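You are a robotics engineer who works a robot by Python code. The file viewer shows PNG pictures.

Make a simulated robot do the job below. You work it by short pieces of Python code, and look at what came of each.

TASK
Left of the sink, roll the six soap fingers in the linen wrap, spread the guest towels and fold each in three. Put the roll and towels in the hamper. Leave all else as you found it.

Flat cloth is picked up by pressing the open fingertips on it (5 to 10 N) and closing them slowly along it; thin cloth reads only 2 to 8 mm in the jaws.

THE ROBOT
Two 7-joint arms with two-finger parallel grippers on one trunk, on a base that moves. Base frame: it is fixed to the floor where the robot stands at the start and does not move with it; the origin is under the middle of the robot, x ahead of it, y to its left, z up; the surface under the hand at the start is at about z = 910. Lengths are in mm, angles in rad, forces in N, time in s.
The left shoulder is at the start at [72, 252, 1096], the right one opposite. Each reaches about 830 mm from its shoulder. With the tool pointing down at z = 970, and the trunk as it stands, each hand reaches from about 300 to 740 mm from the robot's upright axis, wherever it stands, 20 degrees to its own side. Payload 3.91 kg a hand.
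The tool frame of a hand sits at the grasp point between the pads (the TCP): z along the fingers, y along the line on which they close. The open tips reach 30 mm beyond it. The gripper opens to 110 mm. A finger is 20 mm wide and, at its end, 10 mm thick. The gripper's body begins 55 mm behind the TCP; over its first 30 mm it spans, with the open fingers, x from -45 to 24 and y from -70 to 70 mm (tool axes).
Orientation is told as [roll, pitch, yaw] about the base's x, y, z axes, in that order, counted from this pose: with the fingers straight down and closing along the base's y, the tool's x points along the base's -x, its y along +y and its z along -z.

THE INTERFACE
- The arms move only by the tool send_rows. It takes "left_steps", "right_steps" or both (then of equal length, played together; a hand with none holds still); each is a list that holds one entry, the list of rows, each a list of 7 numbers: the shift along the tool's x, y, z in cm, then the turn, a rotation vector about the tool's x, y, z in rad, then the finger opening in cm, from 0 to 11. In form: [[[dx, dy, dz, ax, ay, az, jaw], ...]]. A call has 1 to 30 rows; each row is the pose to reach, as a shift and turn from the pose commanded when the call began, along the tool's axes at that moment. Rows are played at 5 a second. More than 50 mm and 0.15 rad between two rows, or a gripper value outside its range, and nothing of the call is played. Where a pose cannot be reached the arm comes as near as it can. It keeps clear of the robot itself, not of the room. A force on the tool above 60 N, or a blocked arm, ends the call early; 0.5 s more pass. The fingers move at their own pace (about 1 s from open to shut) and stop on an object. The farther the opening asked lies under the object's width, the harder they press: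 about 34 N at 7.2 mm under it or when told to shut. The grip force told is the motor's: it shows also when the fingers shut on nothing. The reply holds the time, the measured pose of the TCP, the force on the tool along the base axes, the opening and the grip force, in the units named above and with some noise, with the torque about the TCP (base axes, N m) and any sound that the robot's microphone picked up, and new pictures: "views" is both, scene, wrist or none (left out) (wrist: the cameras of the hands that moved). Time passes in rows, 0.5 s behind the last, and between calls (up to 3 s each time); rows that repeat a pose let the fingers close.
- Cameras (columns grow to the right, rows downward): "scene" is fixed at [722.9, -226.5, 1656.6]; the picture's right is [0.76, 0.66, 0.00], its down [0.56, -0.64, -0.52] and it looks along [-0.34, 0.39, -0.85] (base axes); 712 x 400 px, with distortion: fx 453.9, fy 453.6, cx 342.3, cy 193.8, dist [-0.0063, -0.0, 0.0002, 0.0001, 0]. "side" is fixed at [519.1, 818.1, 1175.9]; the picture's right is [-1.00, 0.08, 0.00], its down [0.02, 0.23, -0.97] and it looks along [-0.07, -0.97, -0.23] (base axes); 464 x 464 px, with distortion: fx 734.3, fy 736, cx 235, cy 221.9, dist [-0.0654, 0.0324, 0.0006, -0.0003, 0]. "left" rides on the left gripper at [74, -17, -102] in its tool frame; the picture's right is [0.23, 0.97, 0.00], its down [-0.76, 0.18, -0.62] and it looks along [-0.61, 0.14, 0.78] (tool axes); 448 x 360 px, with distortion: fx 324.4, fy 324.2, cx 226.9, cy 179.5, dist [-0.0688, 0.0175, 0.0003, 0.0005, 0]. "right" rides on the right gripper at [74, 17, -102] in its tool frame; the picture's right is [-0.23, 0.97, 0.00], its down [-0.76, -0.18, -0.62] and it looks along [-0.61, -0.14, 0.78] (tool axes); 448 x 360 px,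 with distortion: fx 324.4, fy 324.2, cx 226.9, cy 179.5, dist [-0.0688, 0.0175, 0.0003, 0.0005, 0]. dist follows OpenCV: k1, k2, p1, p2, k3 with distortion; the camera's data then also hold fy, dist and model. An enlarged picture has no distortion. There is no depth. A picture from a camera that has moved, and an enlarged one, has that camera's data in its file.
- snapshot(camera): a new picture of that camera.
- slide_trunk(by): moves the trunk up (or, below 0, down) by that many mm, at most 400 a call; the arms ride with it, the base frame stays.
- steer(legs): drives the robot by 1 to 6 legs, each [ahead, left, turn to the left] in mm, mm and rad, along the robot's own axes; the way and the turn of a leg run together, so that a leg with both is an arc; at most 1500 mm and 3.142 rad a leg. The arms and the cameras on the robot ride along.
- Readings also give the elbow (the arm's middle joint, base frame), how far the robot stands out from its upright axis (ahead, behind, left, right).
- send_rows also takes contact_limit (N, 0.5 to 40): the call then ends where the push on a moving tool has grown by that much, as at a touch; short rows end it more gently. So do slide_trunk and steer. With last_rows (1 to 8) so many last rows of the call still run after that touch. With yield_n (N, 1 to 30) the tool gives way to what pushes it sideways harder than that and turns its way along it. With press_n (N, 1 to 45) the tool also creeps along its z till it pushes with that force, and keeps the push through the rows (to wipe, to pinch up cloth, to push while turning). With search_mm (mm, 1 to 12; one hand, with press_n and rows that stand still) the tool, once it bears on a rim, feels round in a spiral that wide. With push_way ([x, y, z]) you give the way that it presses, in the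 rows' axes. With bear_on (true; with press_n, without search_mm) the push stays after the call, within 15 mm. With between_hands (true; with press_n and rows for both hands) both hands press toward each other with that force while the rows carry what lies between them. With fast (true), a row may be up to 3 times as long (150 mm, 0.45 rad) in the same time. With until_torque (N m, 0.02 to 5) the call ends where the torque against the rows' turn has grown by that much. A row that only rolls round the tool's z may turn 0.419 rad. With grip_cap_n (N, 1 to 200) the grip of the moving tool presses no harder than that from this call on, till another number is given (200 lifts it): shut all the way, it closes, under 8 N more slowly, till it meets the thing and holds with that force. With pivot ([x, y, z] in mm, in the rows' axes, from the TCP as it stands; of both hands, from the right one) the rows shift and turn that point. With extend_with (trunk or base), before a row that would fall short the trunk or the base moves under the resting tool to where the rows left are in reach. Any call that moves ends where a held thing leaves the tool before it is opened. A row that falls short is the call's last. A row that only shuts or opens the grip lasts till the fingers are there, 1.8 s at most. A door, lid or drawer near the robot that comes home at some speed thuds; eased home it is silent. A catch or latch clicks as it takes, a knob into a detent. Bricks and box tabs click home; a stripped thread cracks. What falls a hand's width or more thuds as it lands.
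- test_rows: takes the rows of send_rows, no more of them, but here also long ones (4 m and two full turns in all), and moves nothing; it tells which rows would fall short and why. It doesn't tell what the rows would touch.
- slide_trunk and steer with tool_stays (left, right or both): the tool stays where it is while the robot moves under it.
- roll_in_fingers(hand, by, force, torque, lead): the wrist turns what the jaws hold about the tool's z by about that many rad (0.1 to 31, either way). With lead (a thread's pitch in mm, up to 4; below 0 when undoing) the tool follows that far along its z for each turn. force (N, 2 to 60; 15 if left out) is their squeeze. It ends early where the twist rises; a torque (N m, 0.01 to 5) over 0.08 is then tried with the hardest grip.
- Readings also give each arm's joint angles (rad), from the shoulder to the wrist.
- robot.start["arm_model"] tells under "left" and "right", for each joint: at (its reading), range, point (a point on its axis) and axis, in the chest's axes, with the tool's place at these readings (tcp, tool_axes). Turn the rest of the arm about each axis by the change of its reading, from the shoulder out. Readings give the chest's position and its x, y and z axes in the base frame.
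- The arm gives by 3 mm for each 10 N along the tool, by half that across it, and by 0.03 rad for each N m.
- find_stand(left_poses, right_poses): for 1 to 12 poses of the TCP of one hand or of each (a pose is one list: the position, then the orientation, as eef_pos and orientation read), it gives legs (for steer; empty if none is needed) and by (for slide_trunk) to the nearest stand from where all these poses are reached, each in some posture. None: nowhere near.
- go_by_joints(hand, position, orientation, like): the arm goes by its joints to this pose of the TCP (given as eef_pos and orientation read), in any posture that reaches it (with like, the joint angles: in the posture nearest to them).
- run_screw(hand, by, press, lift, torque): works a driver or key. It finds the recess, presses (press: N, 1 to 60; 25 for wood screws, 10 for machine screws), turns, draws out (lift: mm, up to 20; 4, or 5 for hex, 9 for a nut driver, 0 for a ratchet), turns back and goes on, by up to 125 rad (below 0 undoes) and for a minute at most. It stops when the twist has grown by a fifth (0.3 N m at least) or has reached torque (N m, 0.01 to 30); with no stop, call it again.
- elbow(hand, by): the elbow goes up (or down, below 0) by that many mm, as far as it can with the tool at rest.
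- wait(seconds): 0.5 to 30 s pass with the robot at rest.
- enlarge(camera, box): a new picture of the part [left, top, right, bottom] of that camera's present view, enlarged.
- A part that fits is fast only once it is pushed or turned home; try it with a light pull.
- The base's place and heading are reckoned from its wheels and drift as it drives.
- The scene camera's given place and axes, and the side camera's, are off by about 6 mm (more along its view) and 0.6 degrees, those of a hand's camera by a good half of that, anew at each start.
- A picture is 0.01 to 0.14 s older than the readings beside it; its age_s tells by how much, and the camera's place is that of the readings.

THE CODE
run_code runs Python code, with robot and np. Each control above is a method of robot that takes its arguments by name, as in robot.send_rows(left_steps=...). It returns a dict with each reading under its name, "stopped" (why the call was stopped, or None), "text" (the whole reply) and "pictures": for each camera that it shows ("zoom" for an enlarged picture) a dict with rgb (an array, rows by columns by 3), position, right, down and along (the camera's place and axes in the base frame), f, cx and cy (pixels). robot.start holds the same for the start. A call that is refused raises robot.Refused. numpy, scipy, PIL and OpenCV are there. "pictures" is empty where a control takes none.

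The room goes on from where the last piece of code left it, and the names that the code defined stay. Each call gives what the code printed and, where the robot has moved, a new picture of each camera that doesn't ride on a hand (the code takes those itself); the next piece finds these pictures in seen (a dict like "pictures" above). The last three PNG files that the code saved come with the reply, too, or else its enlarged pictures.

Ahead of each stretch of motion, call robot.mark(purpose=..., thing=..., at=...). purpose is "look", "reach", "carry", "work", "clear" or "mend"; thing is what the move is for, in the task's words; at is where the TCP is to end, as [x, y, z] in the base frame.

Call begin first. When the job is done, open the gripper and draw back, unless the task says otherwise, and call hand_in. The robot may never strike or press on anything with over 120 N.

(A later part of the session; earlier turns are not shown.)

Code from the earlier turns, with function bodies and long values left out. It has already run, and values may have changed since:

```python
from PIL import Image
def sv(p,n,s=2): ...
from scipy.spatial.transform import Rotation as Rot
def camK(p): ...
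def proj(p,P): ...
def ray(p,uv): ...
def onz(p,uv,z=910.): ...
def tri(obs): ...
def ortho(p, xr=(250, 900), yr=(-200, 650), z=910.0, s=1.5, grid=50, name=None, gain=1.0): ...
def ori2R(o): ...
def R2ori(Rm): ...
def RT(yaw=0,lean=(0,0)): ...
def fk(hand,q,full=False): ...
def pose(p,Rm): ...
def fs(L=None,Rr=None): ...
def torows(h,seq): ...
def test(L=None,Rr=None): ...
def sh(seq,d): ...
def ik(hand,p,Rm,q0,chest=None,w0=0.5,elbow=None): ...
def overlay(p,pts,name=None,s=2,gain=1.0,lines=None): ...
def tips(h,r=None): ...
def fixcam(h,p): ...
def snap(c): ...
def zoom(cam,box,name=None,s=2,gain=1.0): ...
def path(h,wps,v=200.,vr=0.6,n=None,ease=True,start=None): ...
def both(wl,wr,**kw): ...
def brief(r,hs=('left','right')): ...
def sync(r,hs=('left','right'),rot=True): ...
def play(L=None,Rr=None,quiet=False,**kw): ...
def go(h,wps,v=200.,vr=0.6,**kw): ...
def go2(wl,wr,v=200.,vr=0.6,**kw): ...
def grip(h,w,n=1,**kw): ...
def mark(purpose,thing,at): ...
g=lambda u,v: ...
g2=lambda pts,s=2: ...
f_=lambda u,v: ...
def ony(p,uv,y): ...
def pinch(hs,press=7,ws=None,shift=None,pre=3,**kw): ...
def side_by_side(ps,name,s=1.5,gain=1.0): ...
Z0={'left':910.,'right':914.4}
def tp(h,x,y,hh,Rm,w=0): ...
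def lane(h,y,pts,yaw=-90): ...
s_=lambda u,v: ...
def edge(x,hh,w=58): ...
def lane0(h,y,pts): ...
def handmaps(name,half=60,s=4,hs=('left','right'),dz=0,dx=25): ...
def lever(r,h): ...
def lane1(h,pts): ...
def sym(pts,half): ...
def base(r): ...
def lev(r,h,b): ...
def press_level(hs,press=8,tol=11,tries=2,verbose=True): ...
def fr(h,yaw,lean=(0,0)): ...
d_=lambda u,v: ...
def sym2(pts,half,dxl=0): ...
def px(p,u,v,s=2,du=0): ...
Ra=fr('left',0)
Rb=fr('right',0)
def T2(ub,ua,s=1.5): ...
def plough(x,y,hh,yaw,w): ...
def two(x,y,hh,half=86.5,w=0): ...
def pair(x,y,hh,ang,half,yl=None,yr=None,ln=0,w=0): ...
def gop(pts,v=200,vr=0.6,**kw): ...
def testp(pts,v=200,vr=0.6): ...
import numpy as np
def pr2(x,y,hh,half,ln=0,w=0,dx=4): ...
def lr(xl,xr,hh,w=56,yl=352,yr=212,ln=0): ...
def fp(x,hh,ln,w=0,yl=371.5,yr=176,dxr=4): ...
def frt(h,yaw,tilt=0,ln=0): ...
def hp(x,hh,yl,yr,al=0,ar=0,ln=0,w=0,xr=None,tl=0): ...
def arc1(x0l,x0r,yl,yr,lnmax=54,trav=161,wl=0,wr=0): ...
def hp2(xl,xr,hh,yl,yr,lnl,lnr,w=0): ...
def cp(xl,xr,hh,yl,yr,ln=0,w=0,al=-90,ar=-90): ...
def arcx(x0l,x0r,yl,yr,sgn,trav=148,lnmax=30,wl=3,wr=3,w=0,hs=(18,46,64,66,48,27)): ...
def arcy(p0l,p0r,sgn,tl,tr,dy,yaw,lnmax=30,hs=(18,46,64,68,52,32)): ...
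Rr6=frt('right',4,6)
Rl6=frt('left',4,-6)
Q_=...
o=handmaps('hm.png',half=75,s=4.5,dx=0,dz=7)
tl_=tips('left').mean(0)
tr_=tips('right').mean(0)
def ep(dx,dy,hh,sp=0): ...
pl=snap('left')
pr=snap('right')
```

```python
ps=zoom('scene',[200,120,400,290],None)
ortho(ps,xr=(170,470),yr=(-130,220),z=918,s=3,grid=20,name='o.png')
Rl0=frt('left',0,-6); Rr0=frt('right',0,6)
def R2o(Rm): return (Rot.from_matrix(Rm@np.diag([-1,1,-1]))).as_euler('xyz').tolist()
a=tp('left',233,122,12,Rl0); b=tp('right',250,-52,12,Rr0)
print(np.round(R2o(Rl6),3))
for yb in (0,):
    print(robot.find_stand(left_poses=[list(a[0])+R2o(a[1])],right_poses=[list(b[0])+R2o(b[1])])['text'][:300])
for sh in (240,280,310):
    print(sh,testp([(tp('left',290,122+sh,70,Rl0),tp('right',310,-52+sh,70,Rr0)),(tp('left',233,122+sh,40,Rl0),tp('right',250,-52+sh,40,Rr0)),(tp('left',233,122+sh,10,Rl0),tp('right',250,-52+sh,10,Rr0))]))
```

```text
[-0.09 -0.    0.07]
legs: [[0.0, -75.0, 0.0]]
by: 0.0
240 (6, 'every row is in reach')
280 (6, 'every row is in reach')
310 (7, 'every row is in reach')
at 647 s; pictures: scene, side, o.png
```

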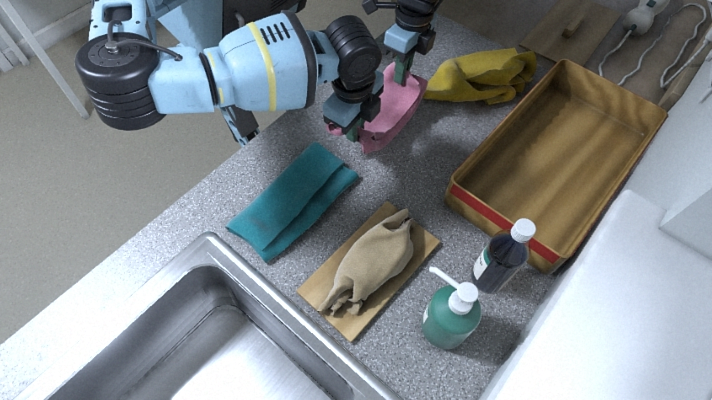

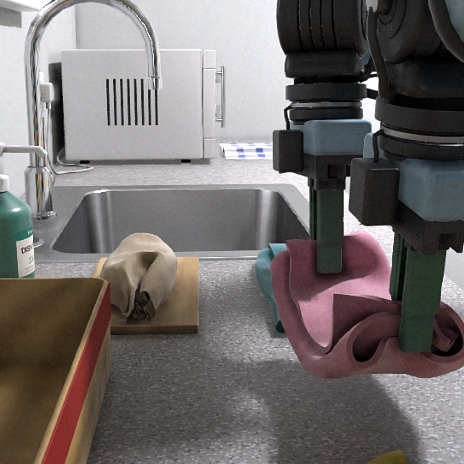

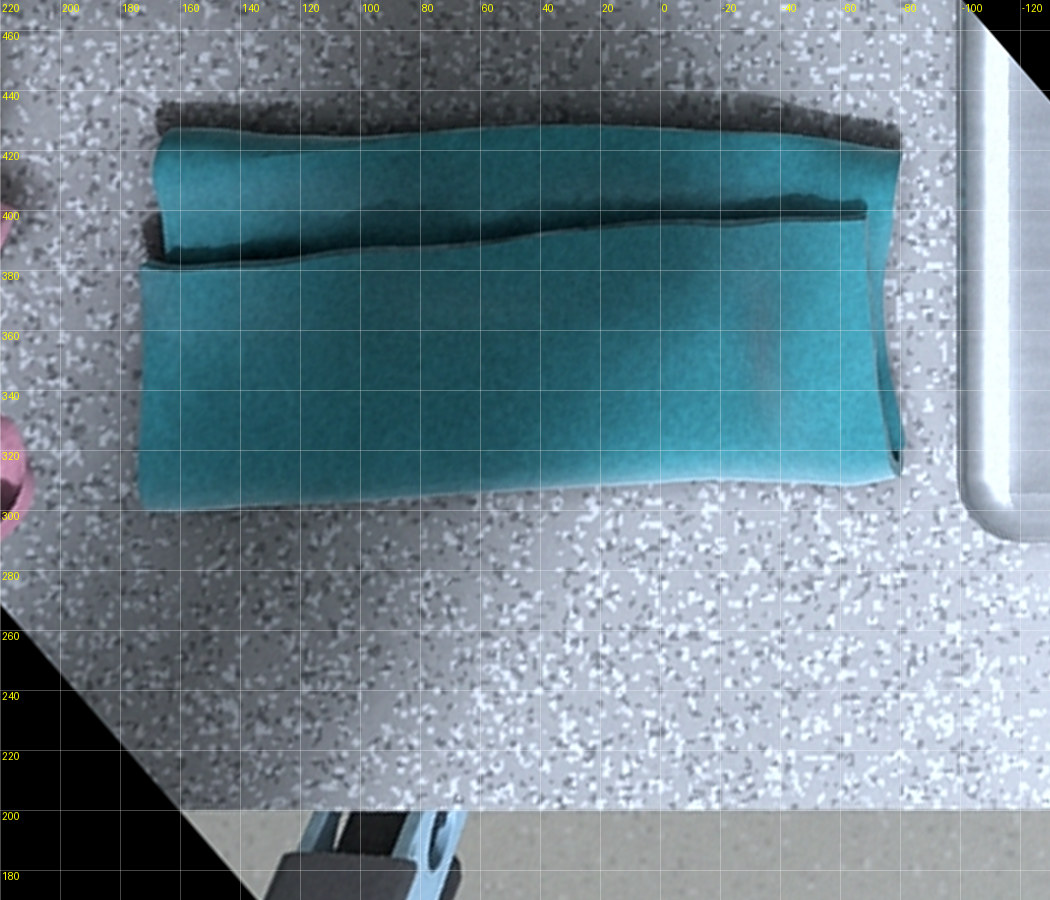

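```python
def dest(sh): return [(tp('left',300,160+sh,74,Rl0),tp('right',320,-13+sh,74,Rr0)),(tp('left',240,118+sh,52,Rl0),tp('right',259,-58+sh,52,Rr0)),(tp('left',234,122+sh,9,Rl0),tp('right',254,-62+sh,9,Rr0))]
for sh in (100,140,180): print(sh,testp(dest(sh)))
```

```text
100 (8, 'every row is in reach')
140 (7, 'every row is in reach')
180 (6, 'every row is in reach')
at 647 s; pictures: scene, side
```

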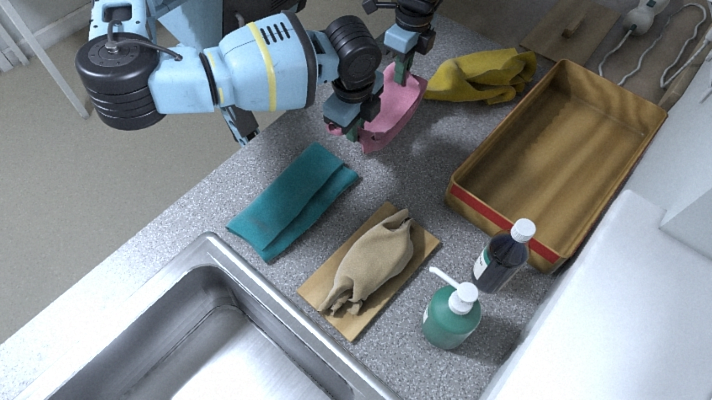

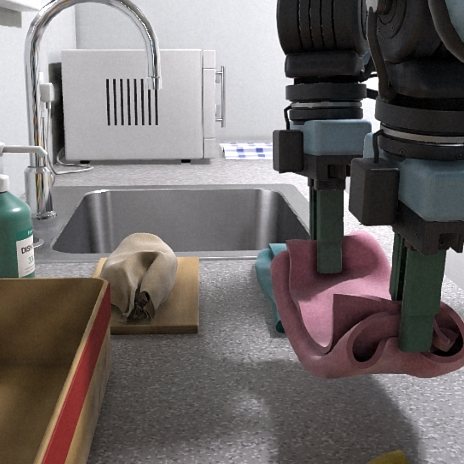

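```python
mark('carry','pink guest towel',tp('left',234,122,9,Rl0)[0])
r=robot.steer(legs=[[0,-100,0]]); sync(r,rot=False); brief(r); print([l for l in r['text'].split('\n') if l.startswith('robot x')])
D_=[(tp('left',310,205,76,Rl0),tp('right',331,31,76,Rr0)),(tp('left',244,126,56,Rl0),tp('right',263,-50,56,Rr0)),(tp('left',235,120,30,Rl0),tp('right',254,-60,30,Rr0)),(tp('left',235,122,11,Rl0),tp('right',254,-62,11,Rr0))]
t=testp(D_,v=140); print(t)
if t[1].startswith('every'): gop(D_,v=140)
z=zoom('scene',[170,100,380,280],'z.png',2,1.1)
pl=snap('left');pr=snap('right')
Image.fromarray(np.clip(np.hstack([pl['rgb'],pr['rgb']*1.0])*1.0,0,255).astype(np.uint8)).resize((1792,720),Image.LANCZOS).save('r.png')
```

```text
left p [363.7, 264.8, 1011.9] o [-0.084, -0.002, 0.073] F [0.3, -0.4, -0.9] w 6.9 g 19.2 q [2.12, 0.29, -1.83, 1.73, 1.75, -1.26, 1.47]
right p [392.1, 88.0, 1016.3] o [0.096, -0.004, 0.063] F [0.0, -0.2, -0.3] w 11.0 g 17.8 q [2.02, 0.7, -1.72, 1.83, -1.45, 1.4, -2.1]
['robot x, y, heading: [-84.9, 253.8, 0.0]']
(10, 'every row is in reach')
left p [235.0, 124.8, 951.8] o [-0.094, 0.0, 0.003] F [0.6, -1.6, 1.9] w 7.2 g 19.1 q [2.04, -0.14, -1.87, 1.73, 1.63, -1.15, 1.85]
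right p [252.1, -62.9, 955.8] o [0.094, -0.007, -0.007] F [0.0, 0.7, 1.2] w 10.9 g 18.7 q [1.91, 1.35, -1.79, 2.33, -1.67, 1.33, -2.16]
TEXT ["left joints allow a turn about the tool's z of: [4.712, -1.047]", "right joints allow a turn about the tool's z of: [5.061, -0.698]"]
at 653 s; pictures: scene, side, z.png, r.png
```

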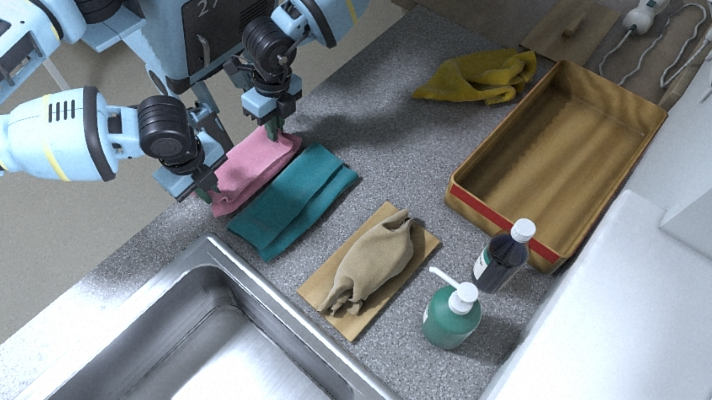

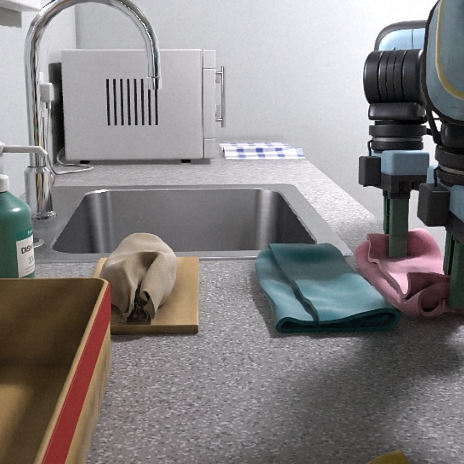

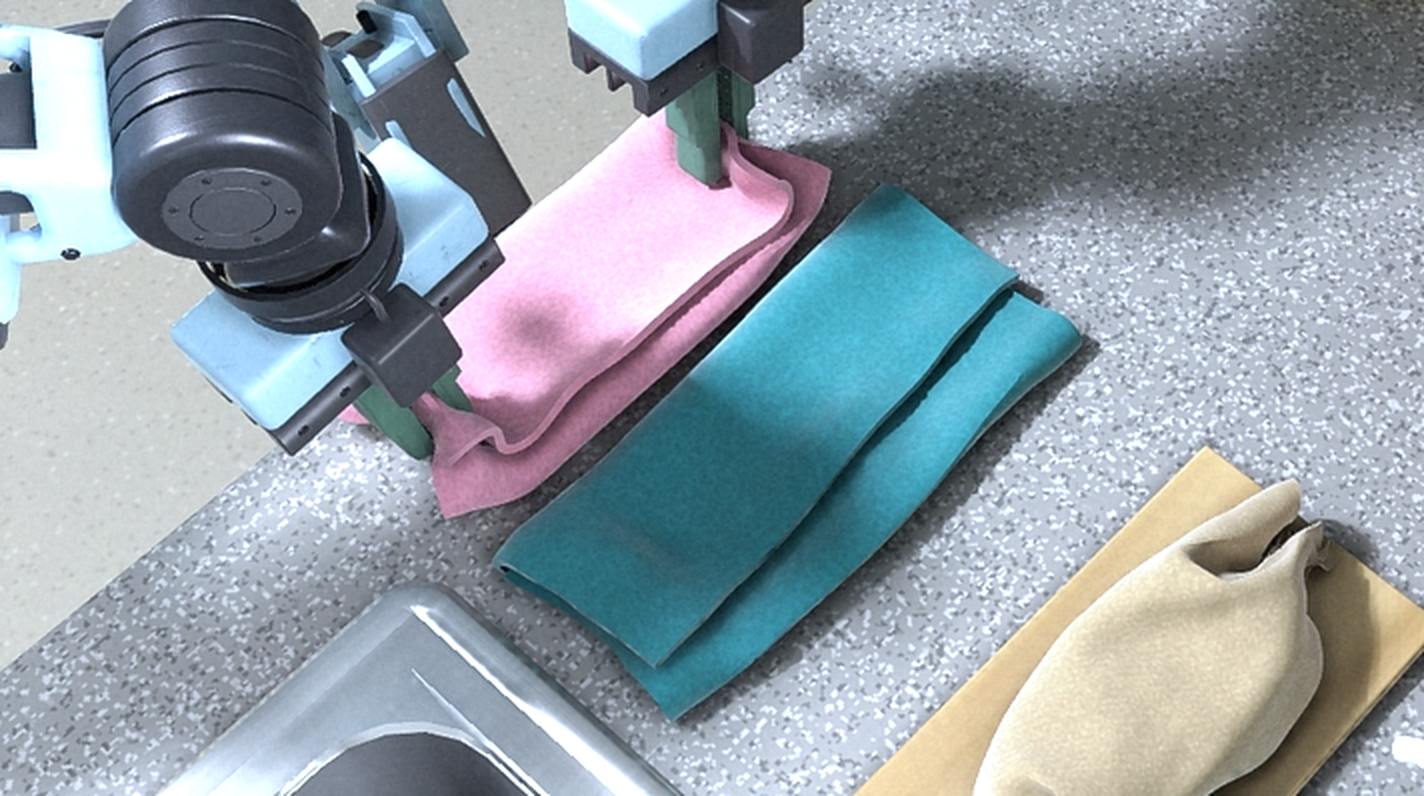

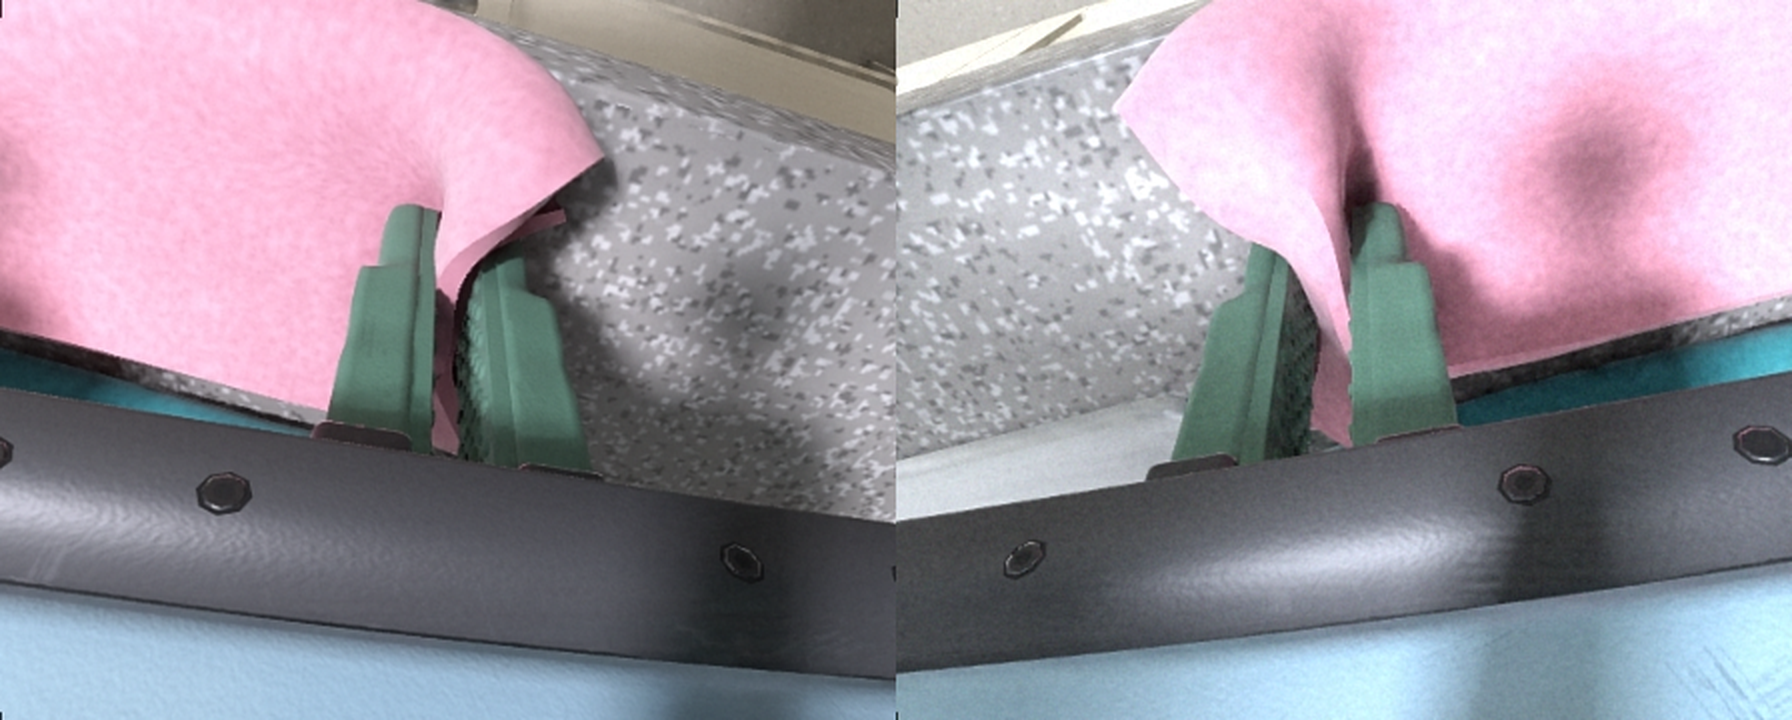

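```python
z=zoom('scene',[405,35,545,115],'z.png',2,1.9)
ortho(z,xr=(340,590),yr=(360,740),z=918,s=3.6,grid=20,name='o.png',gain=1.8)
```

```text
at 653 s; pictures: z.png, o.png
```

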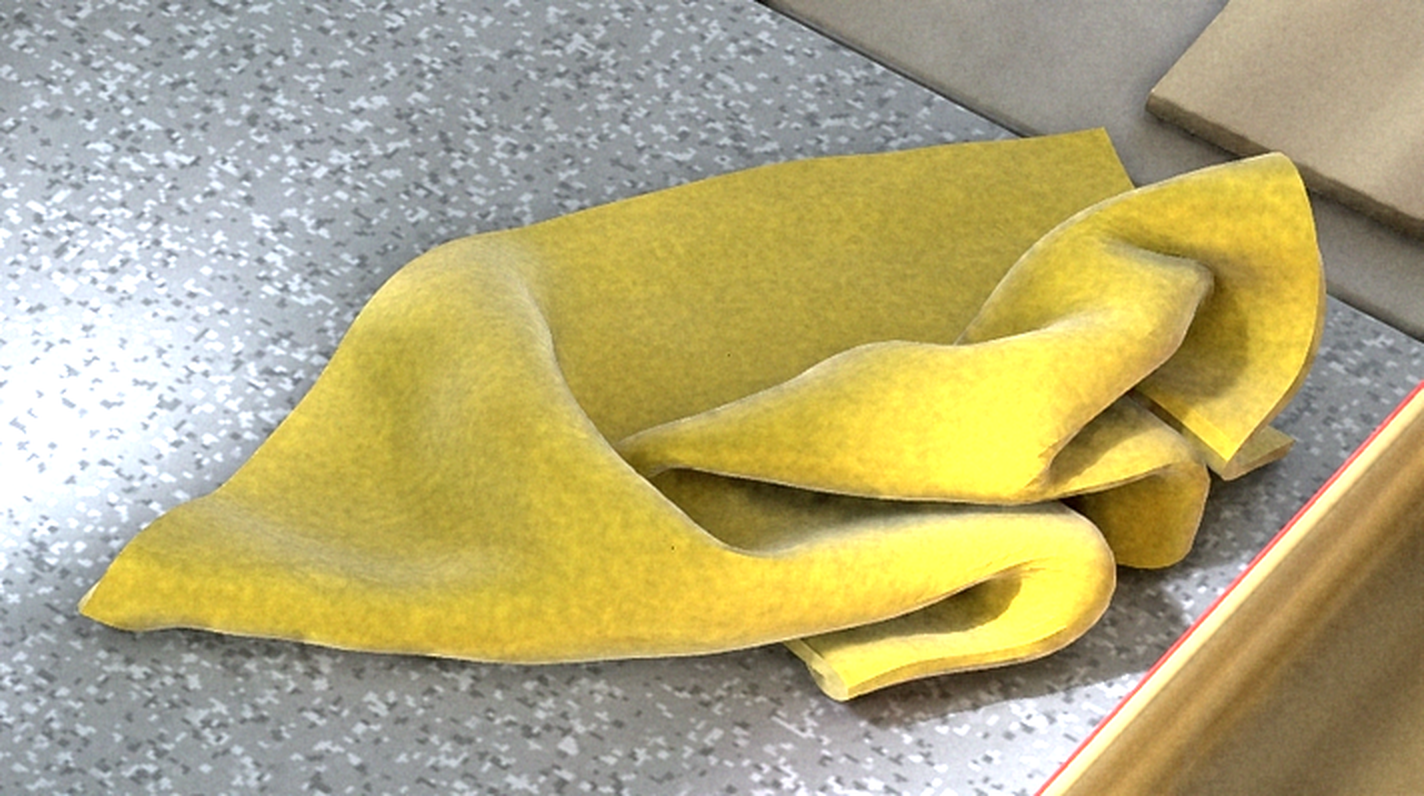

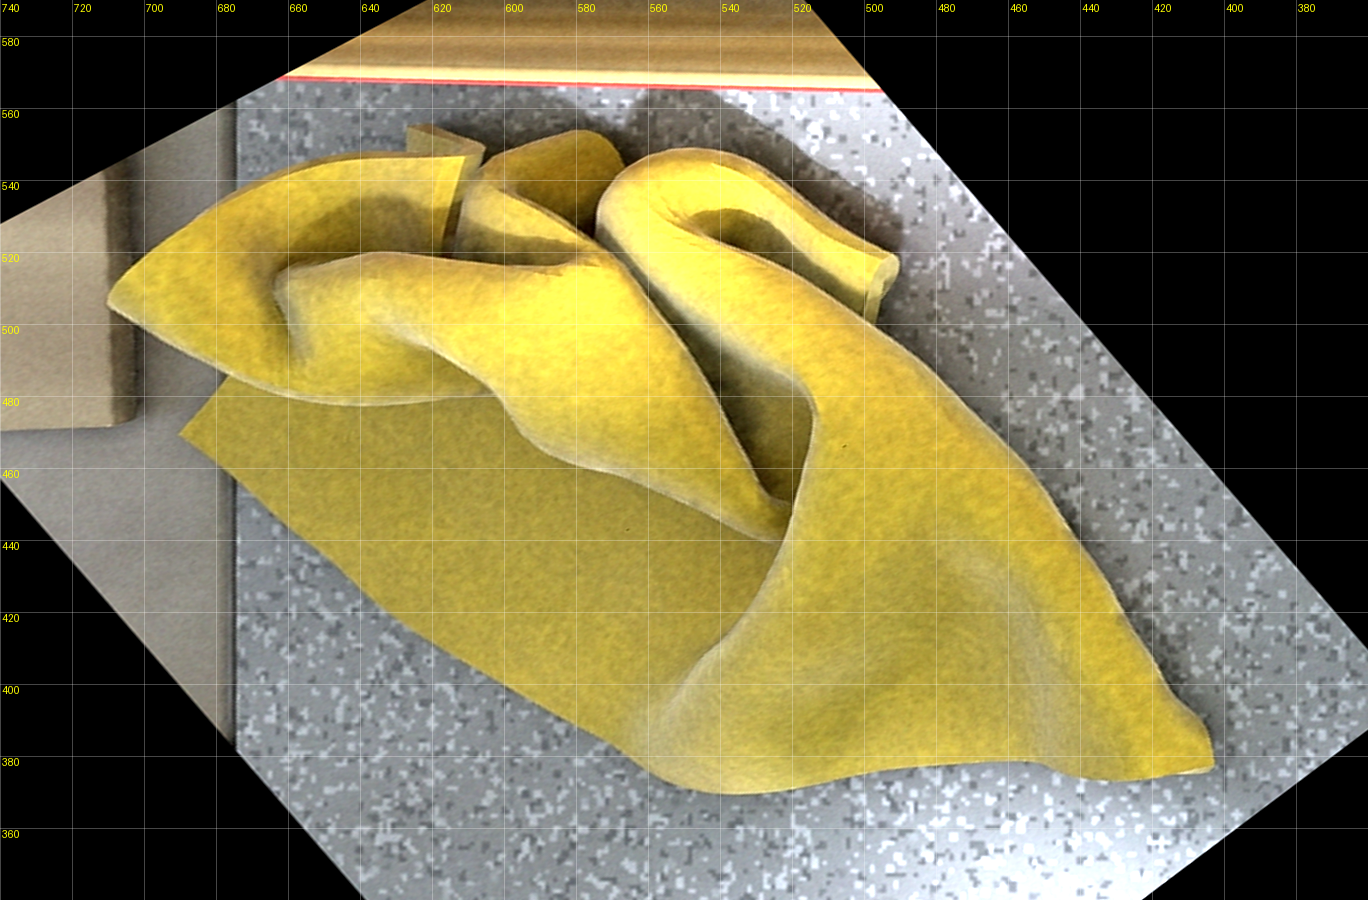

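```python
Q_=[(tp('left',235,144,14,Rl0,52),tp('right',254,-83,14,Rr0,52)),(tp('left',238,150,58,Rl0,54),tp('right',256,-82,58,Rr0,54))]
mark('clear','pink guest towel',Q_[-1][0][0])
gop(Q_,v=90,quiet=True)
Rdr=fr('right',-20)
print(test(None,path('right',[tp('right',330,200,80,Rdr,30),tp('right',395,425,40,Rdr,0),tp('right',395,425,3,Rdr,0)],v=250))[:300])
Q_=[(tp('left',300,330,90,Ra,40),tp('right',290,40,85,Rb,40)),(tp('left',372,430,75,Ra,34),tp('right',335,170,80,Rb,34))]
mark('reach','yellow guest towel',Q_[-1][0][0])
gop(Q_,v=240)
z=zoom('scene',[170,100,380,280],'z.png',2,1.1)
zl=zoom('left',[110,0,448,240],'l.png',2,1.1)
zs=zoom('side',[330,400,464,464],'s.png',2,1.5)
```

```text
right hand would fall short: row 6, 7, 8, 9, 10, 11, 12, 13, 14, 15, 16, 17 (row 6: the arm would meet the other arm; short by 21.0 mm and 0.017 rad; no clear posture reaches the last pose from here; it does with the base 0.0 mm ahead and 100.0 to the left; it does with the tool turned by [0.471, 0.
left p [371.5, 430.1, 1015.0] o [0.019, 0.0, 0.002] F [0.5, 0.3, -0.7] w 35.1 g 0.0 q [2.19, 0.68, -1.93, 1.91, 1.72, -1.35, 1.18]
right p [335.0, 171.5, 1023.9] o [-0.009, -0.004, -0.007] F [0.1, -0.4, 0.1] w 33.2 g 0.0 q [2.05, 0.48, -1.7, 1.93, -1.48, 1.47, -1.7]
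TEXT ["left joints allow a turn about the tool's z of: [4.189, -1.745]", "right joints allow a turn about the tool's z of: [4.712, -1.222]"]
at 658 s; pictures: scene, side, z.png, l.png, s.png
```

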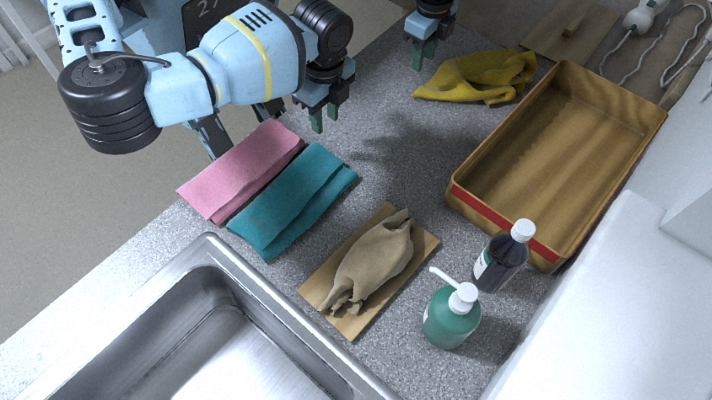

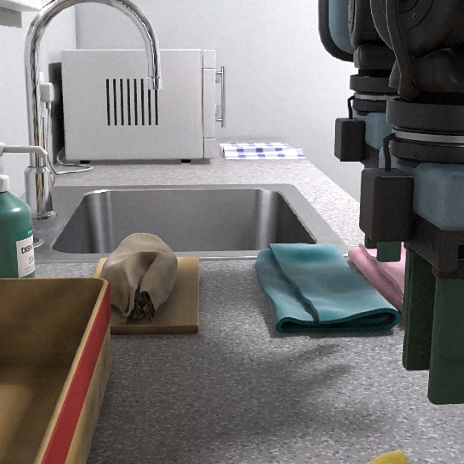

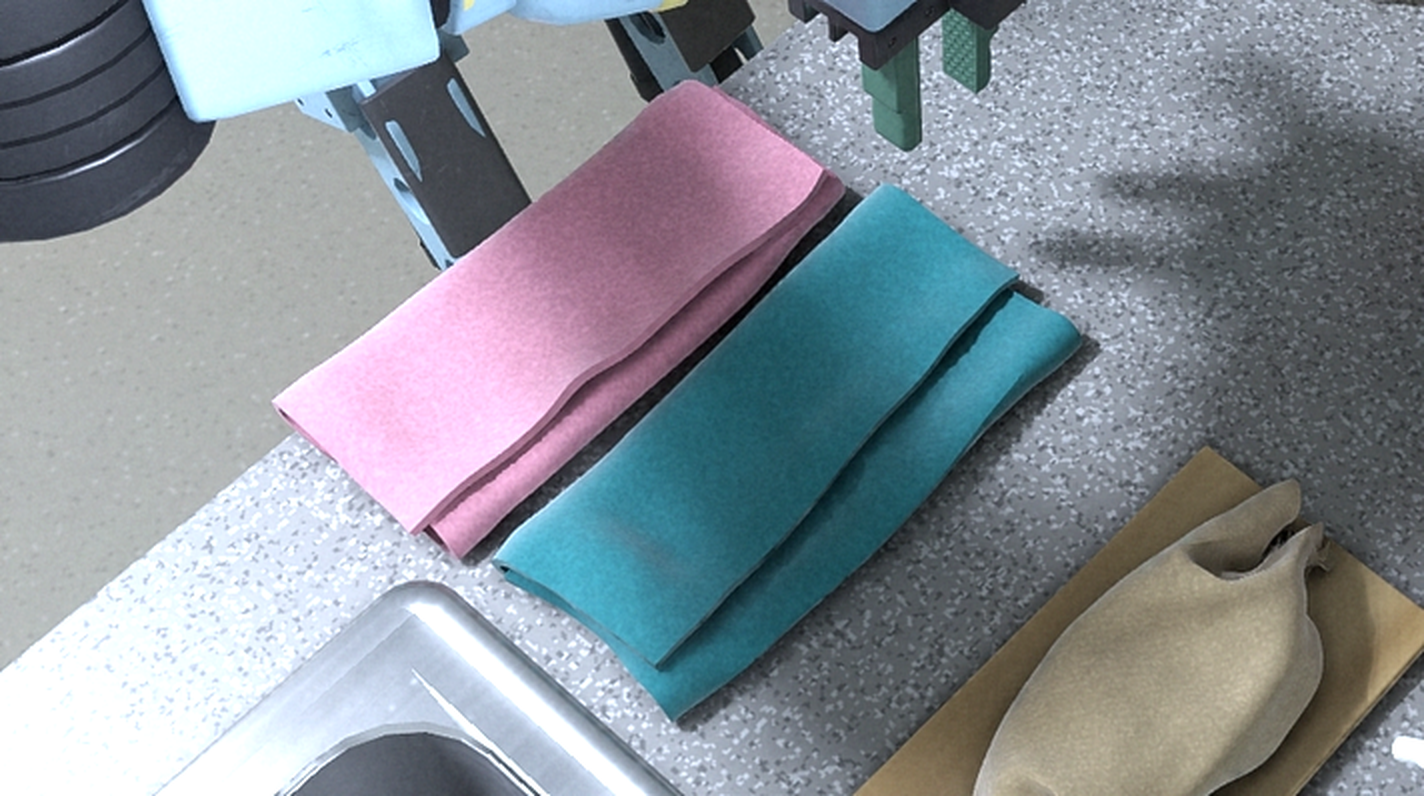

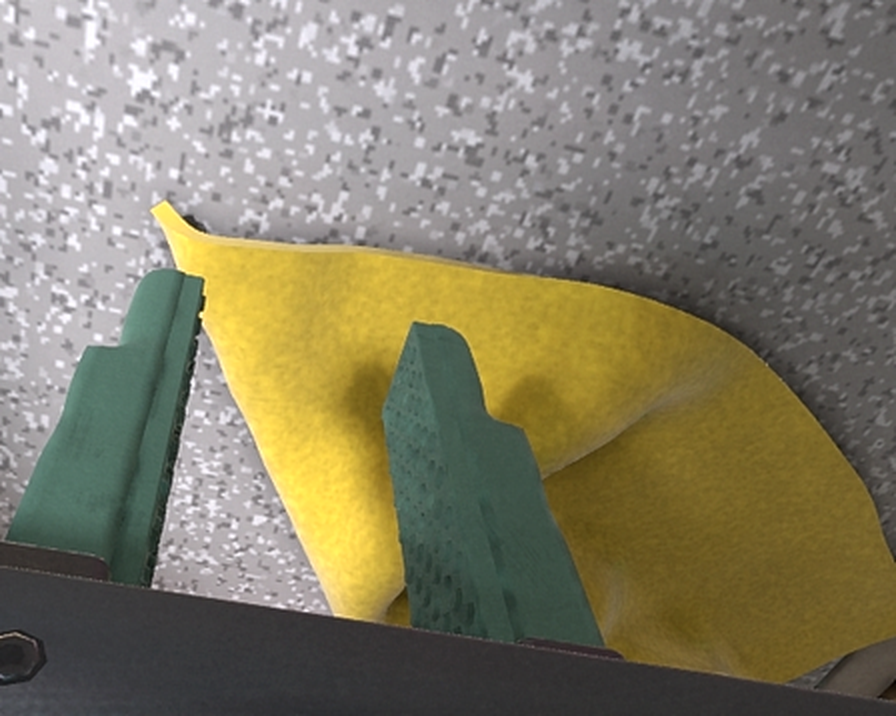

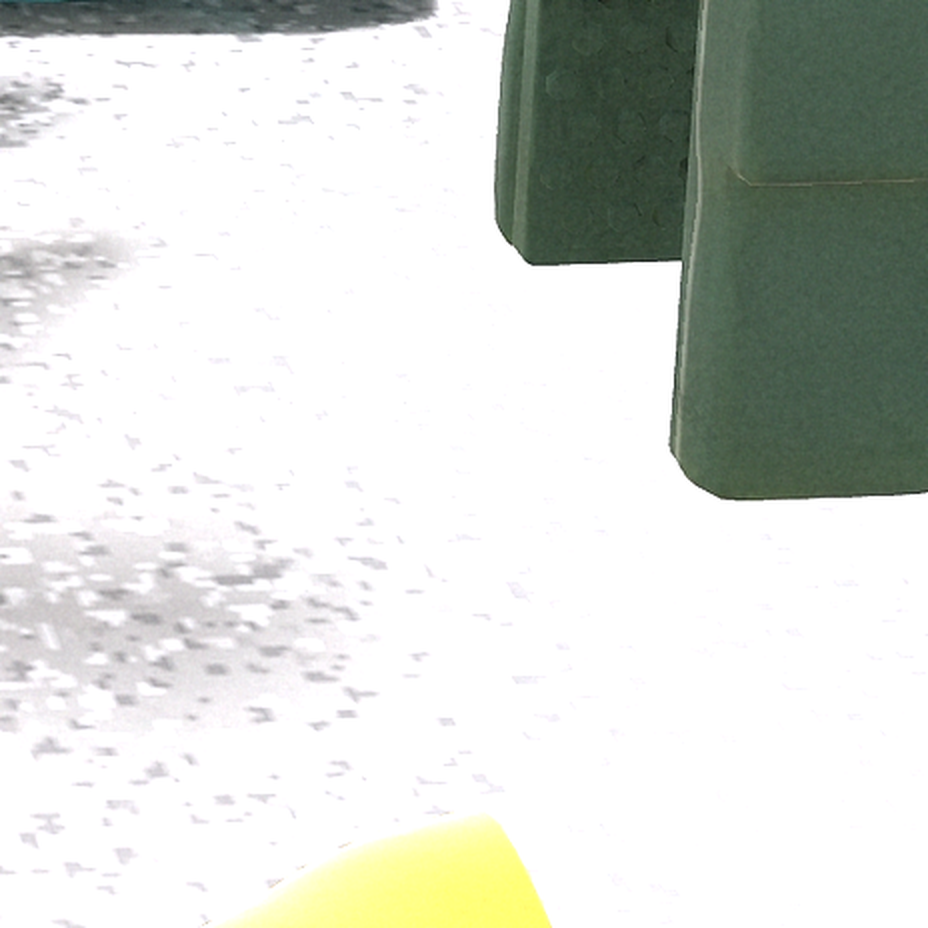

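```python
pl=snap('left')
ortho(pl,xr=(350,470),yr=(370,500),z=Z0['left']+8,s=6,grid=10,name='o.png')
Rt=fr('right',-112)
mark('reach','yellow guest towel',tp('right',392,415,45,Rt)[0])
A_,B_=both([tp('left',400,500,150,Ra,34)],[tp('right',385,300,75,Rt,50)],v=200,vr=0.8); print(test(A_,B_))
play(A_,B_,quiet=True)
r=robot.steer(legs=[[0,100,0]]); sync(r,rot=False); brief(r); print([l for l in r['text'].split('\n') if l.startswith('robot x')])
pr=snap('right'); Image.fromarray(np.clip(pr['rgb']*1.2,0,255).astype(np.uint8)).resize((896,720),Image.LANCZOS).save('r.png')
ortho(pr,xr=(340,480),yr=(360,500),z=Z0['right']+8,s=6,grid=10,name='hm.png',gain=1.2)
```

```text
every row is in reach
left p [399.3, 600.2, 1090.0] o [0.017, 0.002, 0.004] F [0.3, 0.3, -0.5] w 35.1 g 0.0 q [2.32, 0.81, -1.88, 1.8, 1.83, -1.52, 0.94]
right p [386.3, 401.0, 1019.0] o [0.007, -0.01, -1.958] F [0.2, -0.3, 0.0] w 50.0 g 0.0 q [2.07, 0.05, -1.76, 1.43, -1.39, 1.43, 0.16]
['robot x, y, heading: [-85.7, 354.2, -0.002]']
at 663 s; pictures: scene, side, o.png, r.png, hm.png
```

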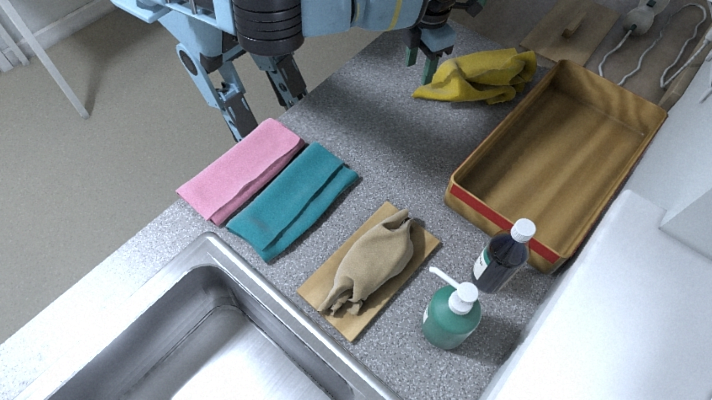

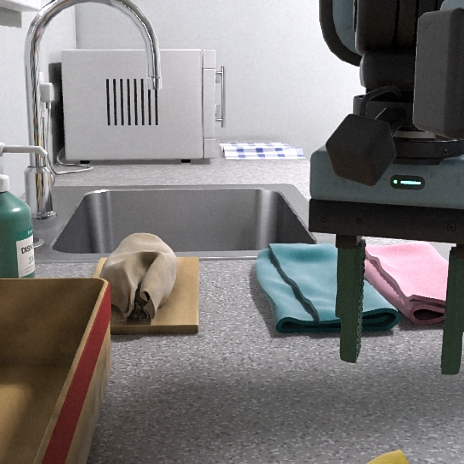

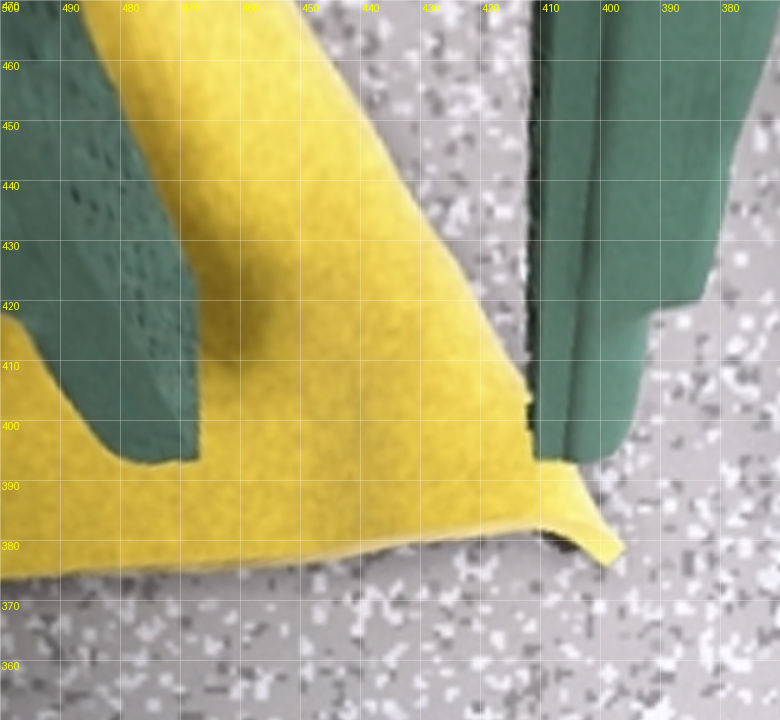

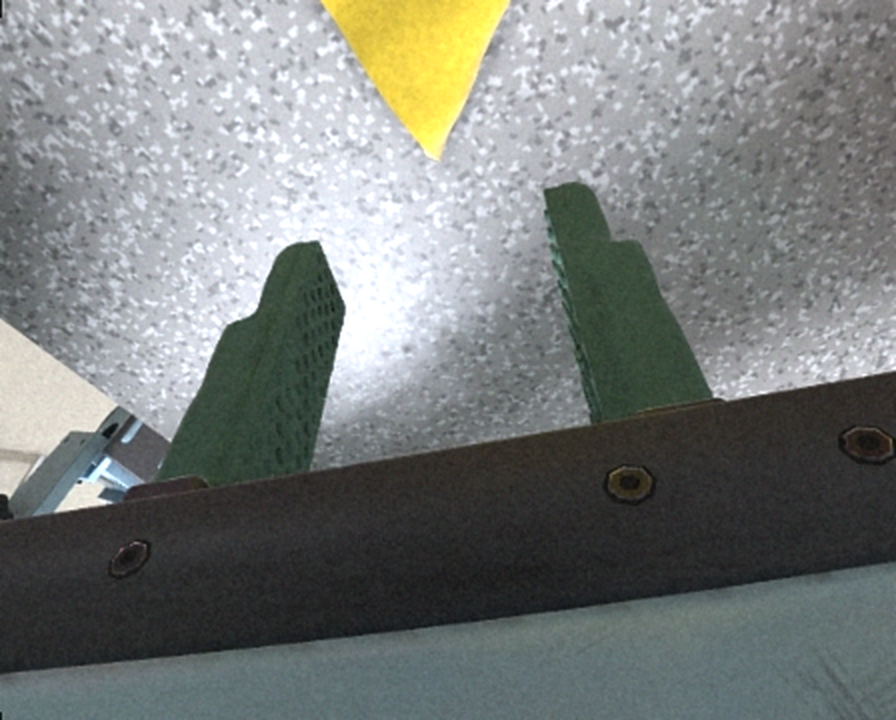

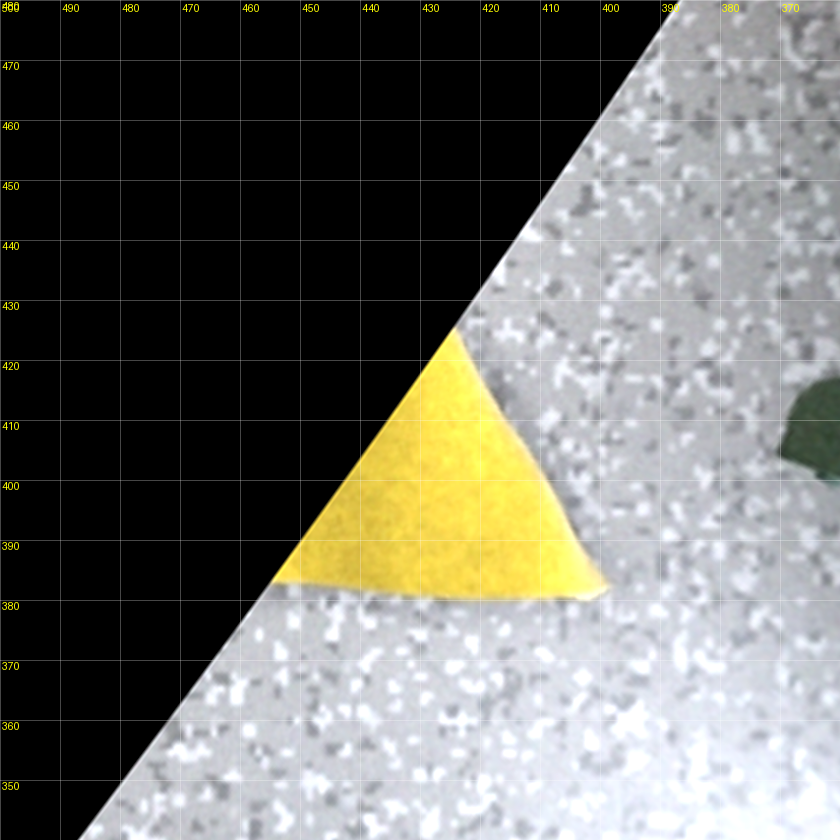

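```python
Rt=fr('right',-118)
mark('reach','yellow guest towel',tp('right',391,416,2,Rt)[0])
go('right',[tp('right',391,415,28,Rt,50),tp('right',391,416,4,Rt,50)],v=100,quiet=True)
r=pinch(['right'],press=3,cap=20,pre=2,n=6)
if r['right_width']>2:
    mark('work','yellow guest towel',tp('right',365,270,190,Rt)[0])
    go('right',[tp('right',388,408,45,Rt,0),tp('right',378,350,135,fr('right',-108),0),tp('right',365,270,190,fr('right',-95),0)],v=150)
z=zoom('scene',[330,0,560,150],'z.png',2,1.6)
pl=snap('left');pr=snap('right')
Image.fromarray(np.clip(np.hstack([pl['rgb'],pr['rgb']*1.1])*1.1,0,255).astype(np.uint8)).resize((1792,720),Image.LANCZOS).save('r.png')
```

```text
right p [390.7, 415.4, 942.9] o [0.004, -0.007, -2.061] F [-0.6, 0.2, 2.8] w 4.5 g 18.7 q [1.94, -0.01, -1.83, 1.34, -1.48, 1.33, 0.25]
TEXT ["right joints allow a turn about the tool's z of: [2.793, -3.142]"]
right p [364.2, 271.1, 1133.9] o [0.0, -0.012, -1.662] F [0.3, 0.1, 0.0] w 4.3 g 18.2 q [2.24, 0.44, -1.62, 1.75, -1.26, 1.62, -0.18]
TEXT ["right joints allow a turn about the tool's z of: [3.665, -2.793]"]
at 671 s; pictures: scene, side, z.png, r.png
```

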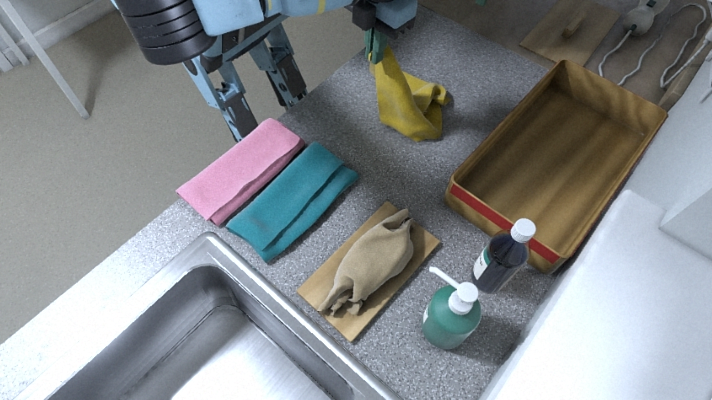

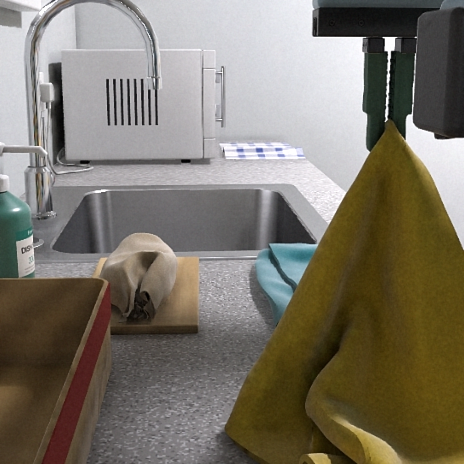

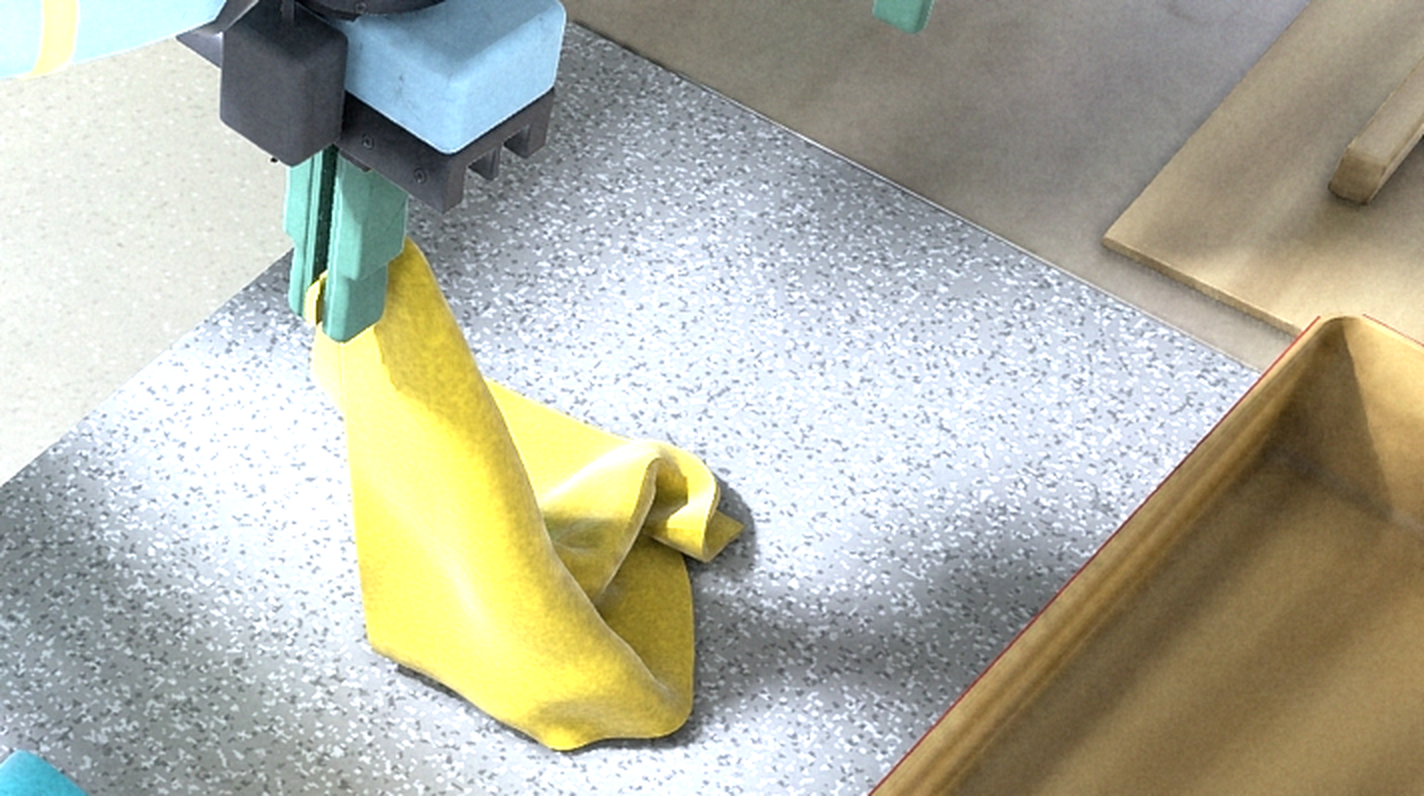

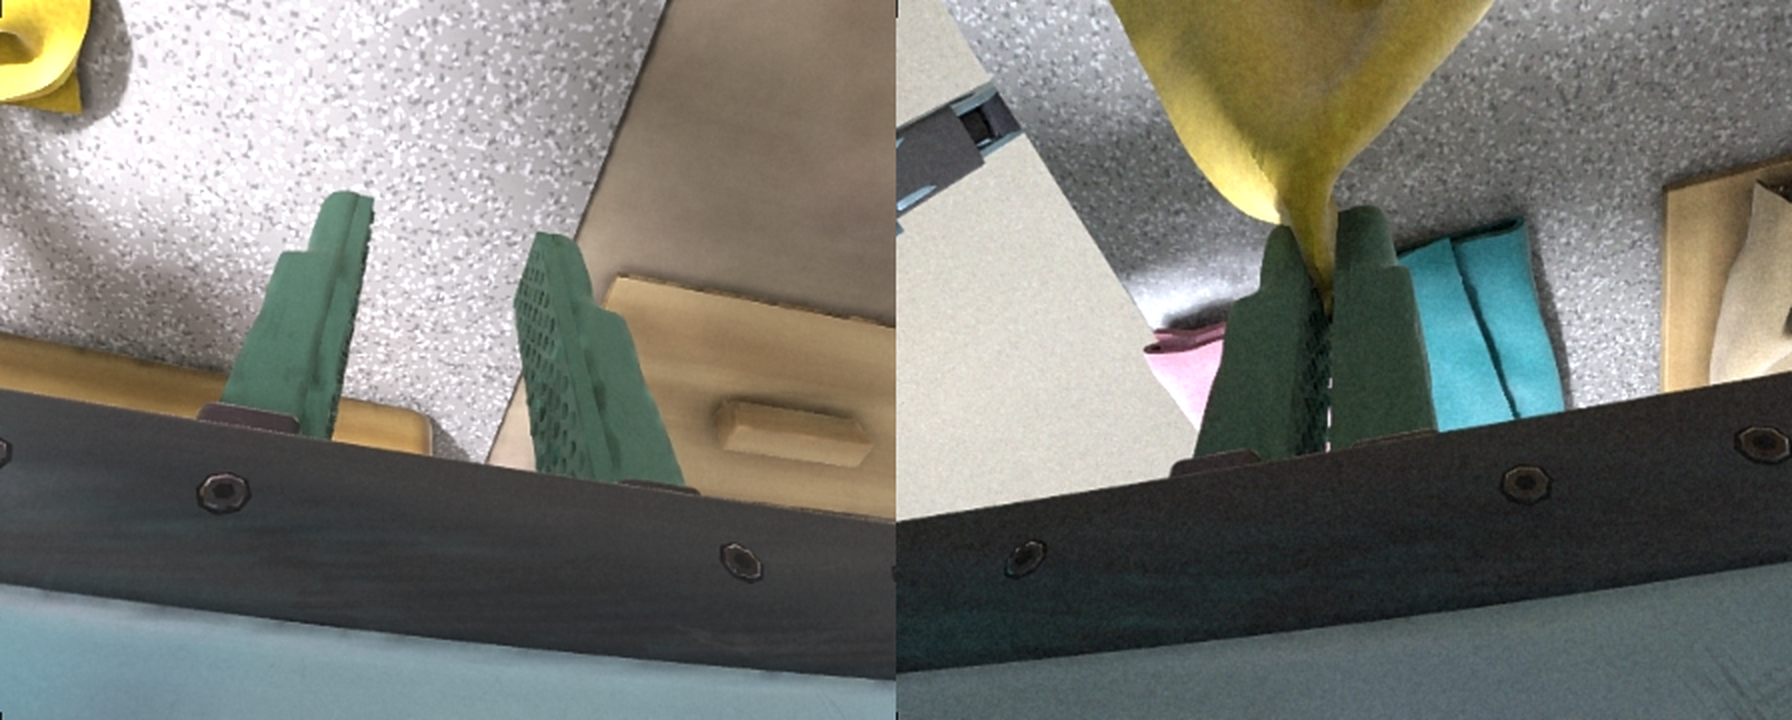

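```python
for x,hh in ((385,340),(400,380),(420,400)):
    print(x,hh,test(None,path('right',[tp('right',x,265,hh,fr('right',-90),0)],v=160))[:200])
```

```text
385 340 every row is in reach
400 380 every row is in reach
420 400 every row is in reach
at 671 s; pictures: scene, side
```

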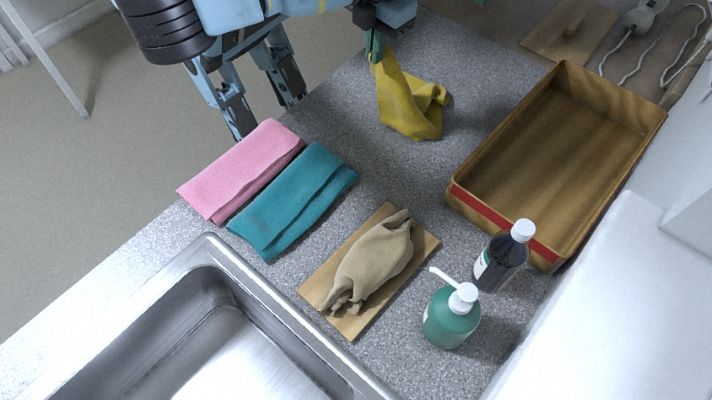

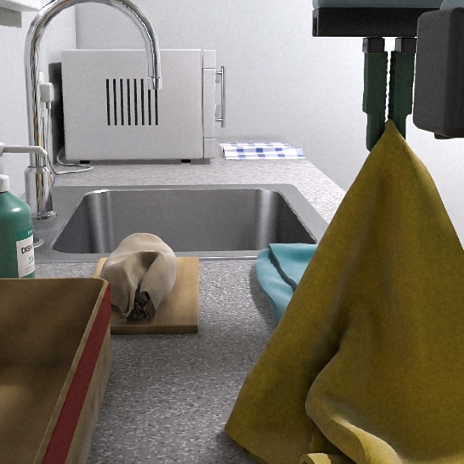

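```python
W_=[tp('right',390,278,300,fr('right',-92),0),tp('right',420,280,405,fr('right',-90),0)]
mark('work','yellow guest towel',W_[-1][0])
go('right',W_,v=170)
z=zoom('scene',[330,0,560,170],'z.png',2,1.5)
zs=zoom('side',[150,0,464,464],'s.png',2,1.6)
```

```text
right p [418.8, 281.6, 1348.3] o [-0.004, -0.011, -1.576] F [0.2, -0.3, -0.5] w 4.3 g 17.9 q [2.59, 0.13, -1.7, 0.93, -0.99, 1.96, -0.7]
TEXT ["right joints allow a turn about the tool's z of: [4.014, -2.269]"]
at 676 s; pictures: scene, side, z.png, s.png
```

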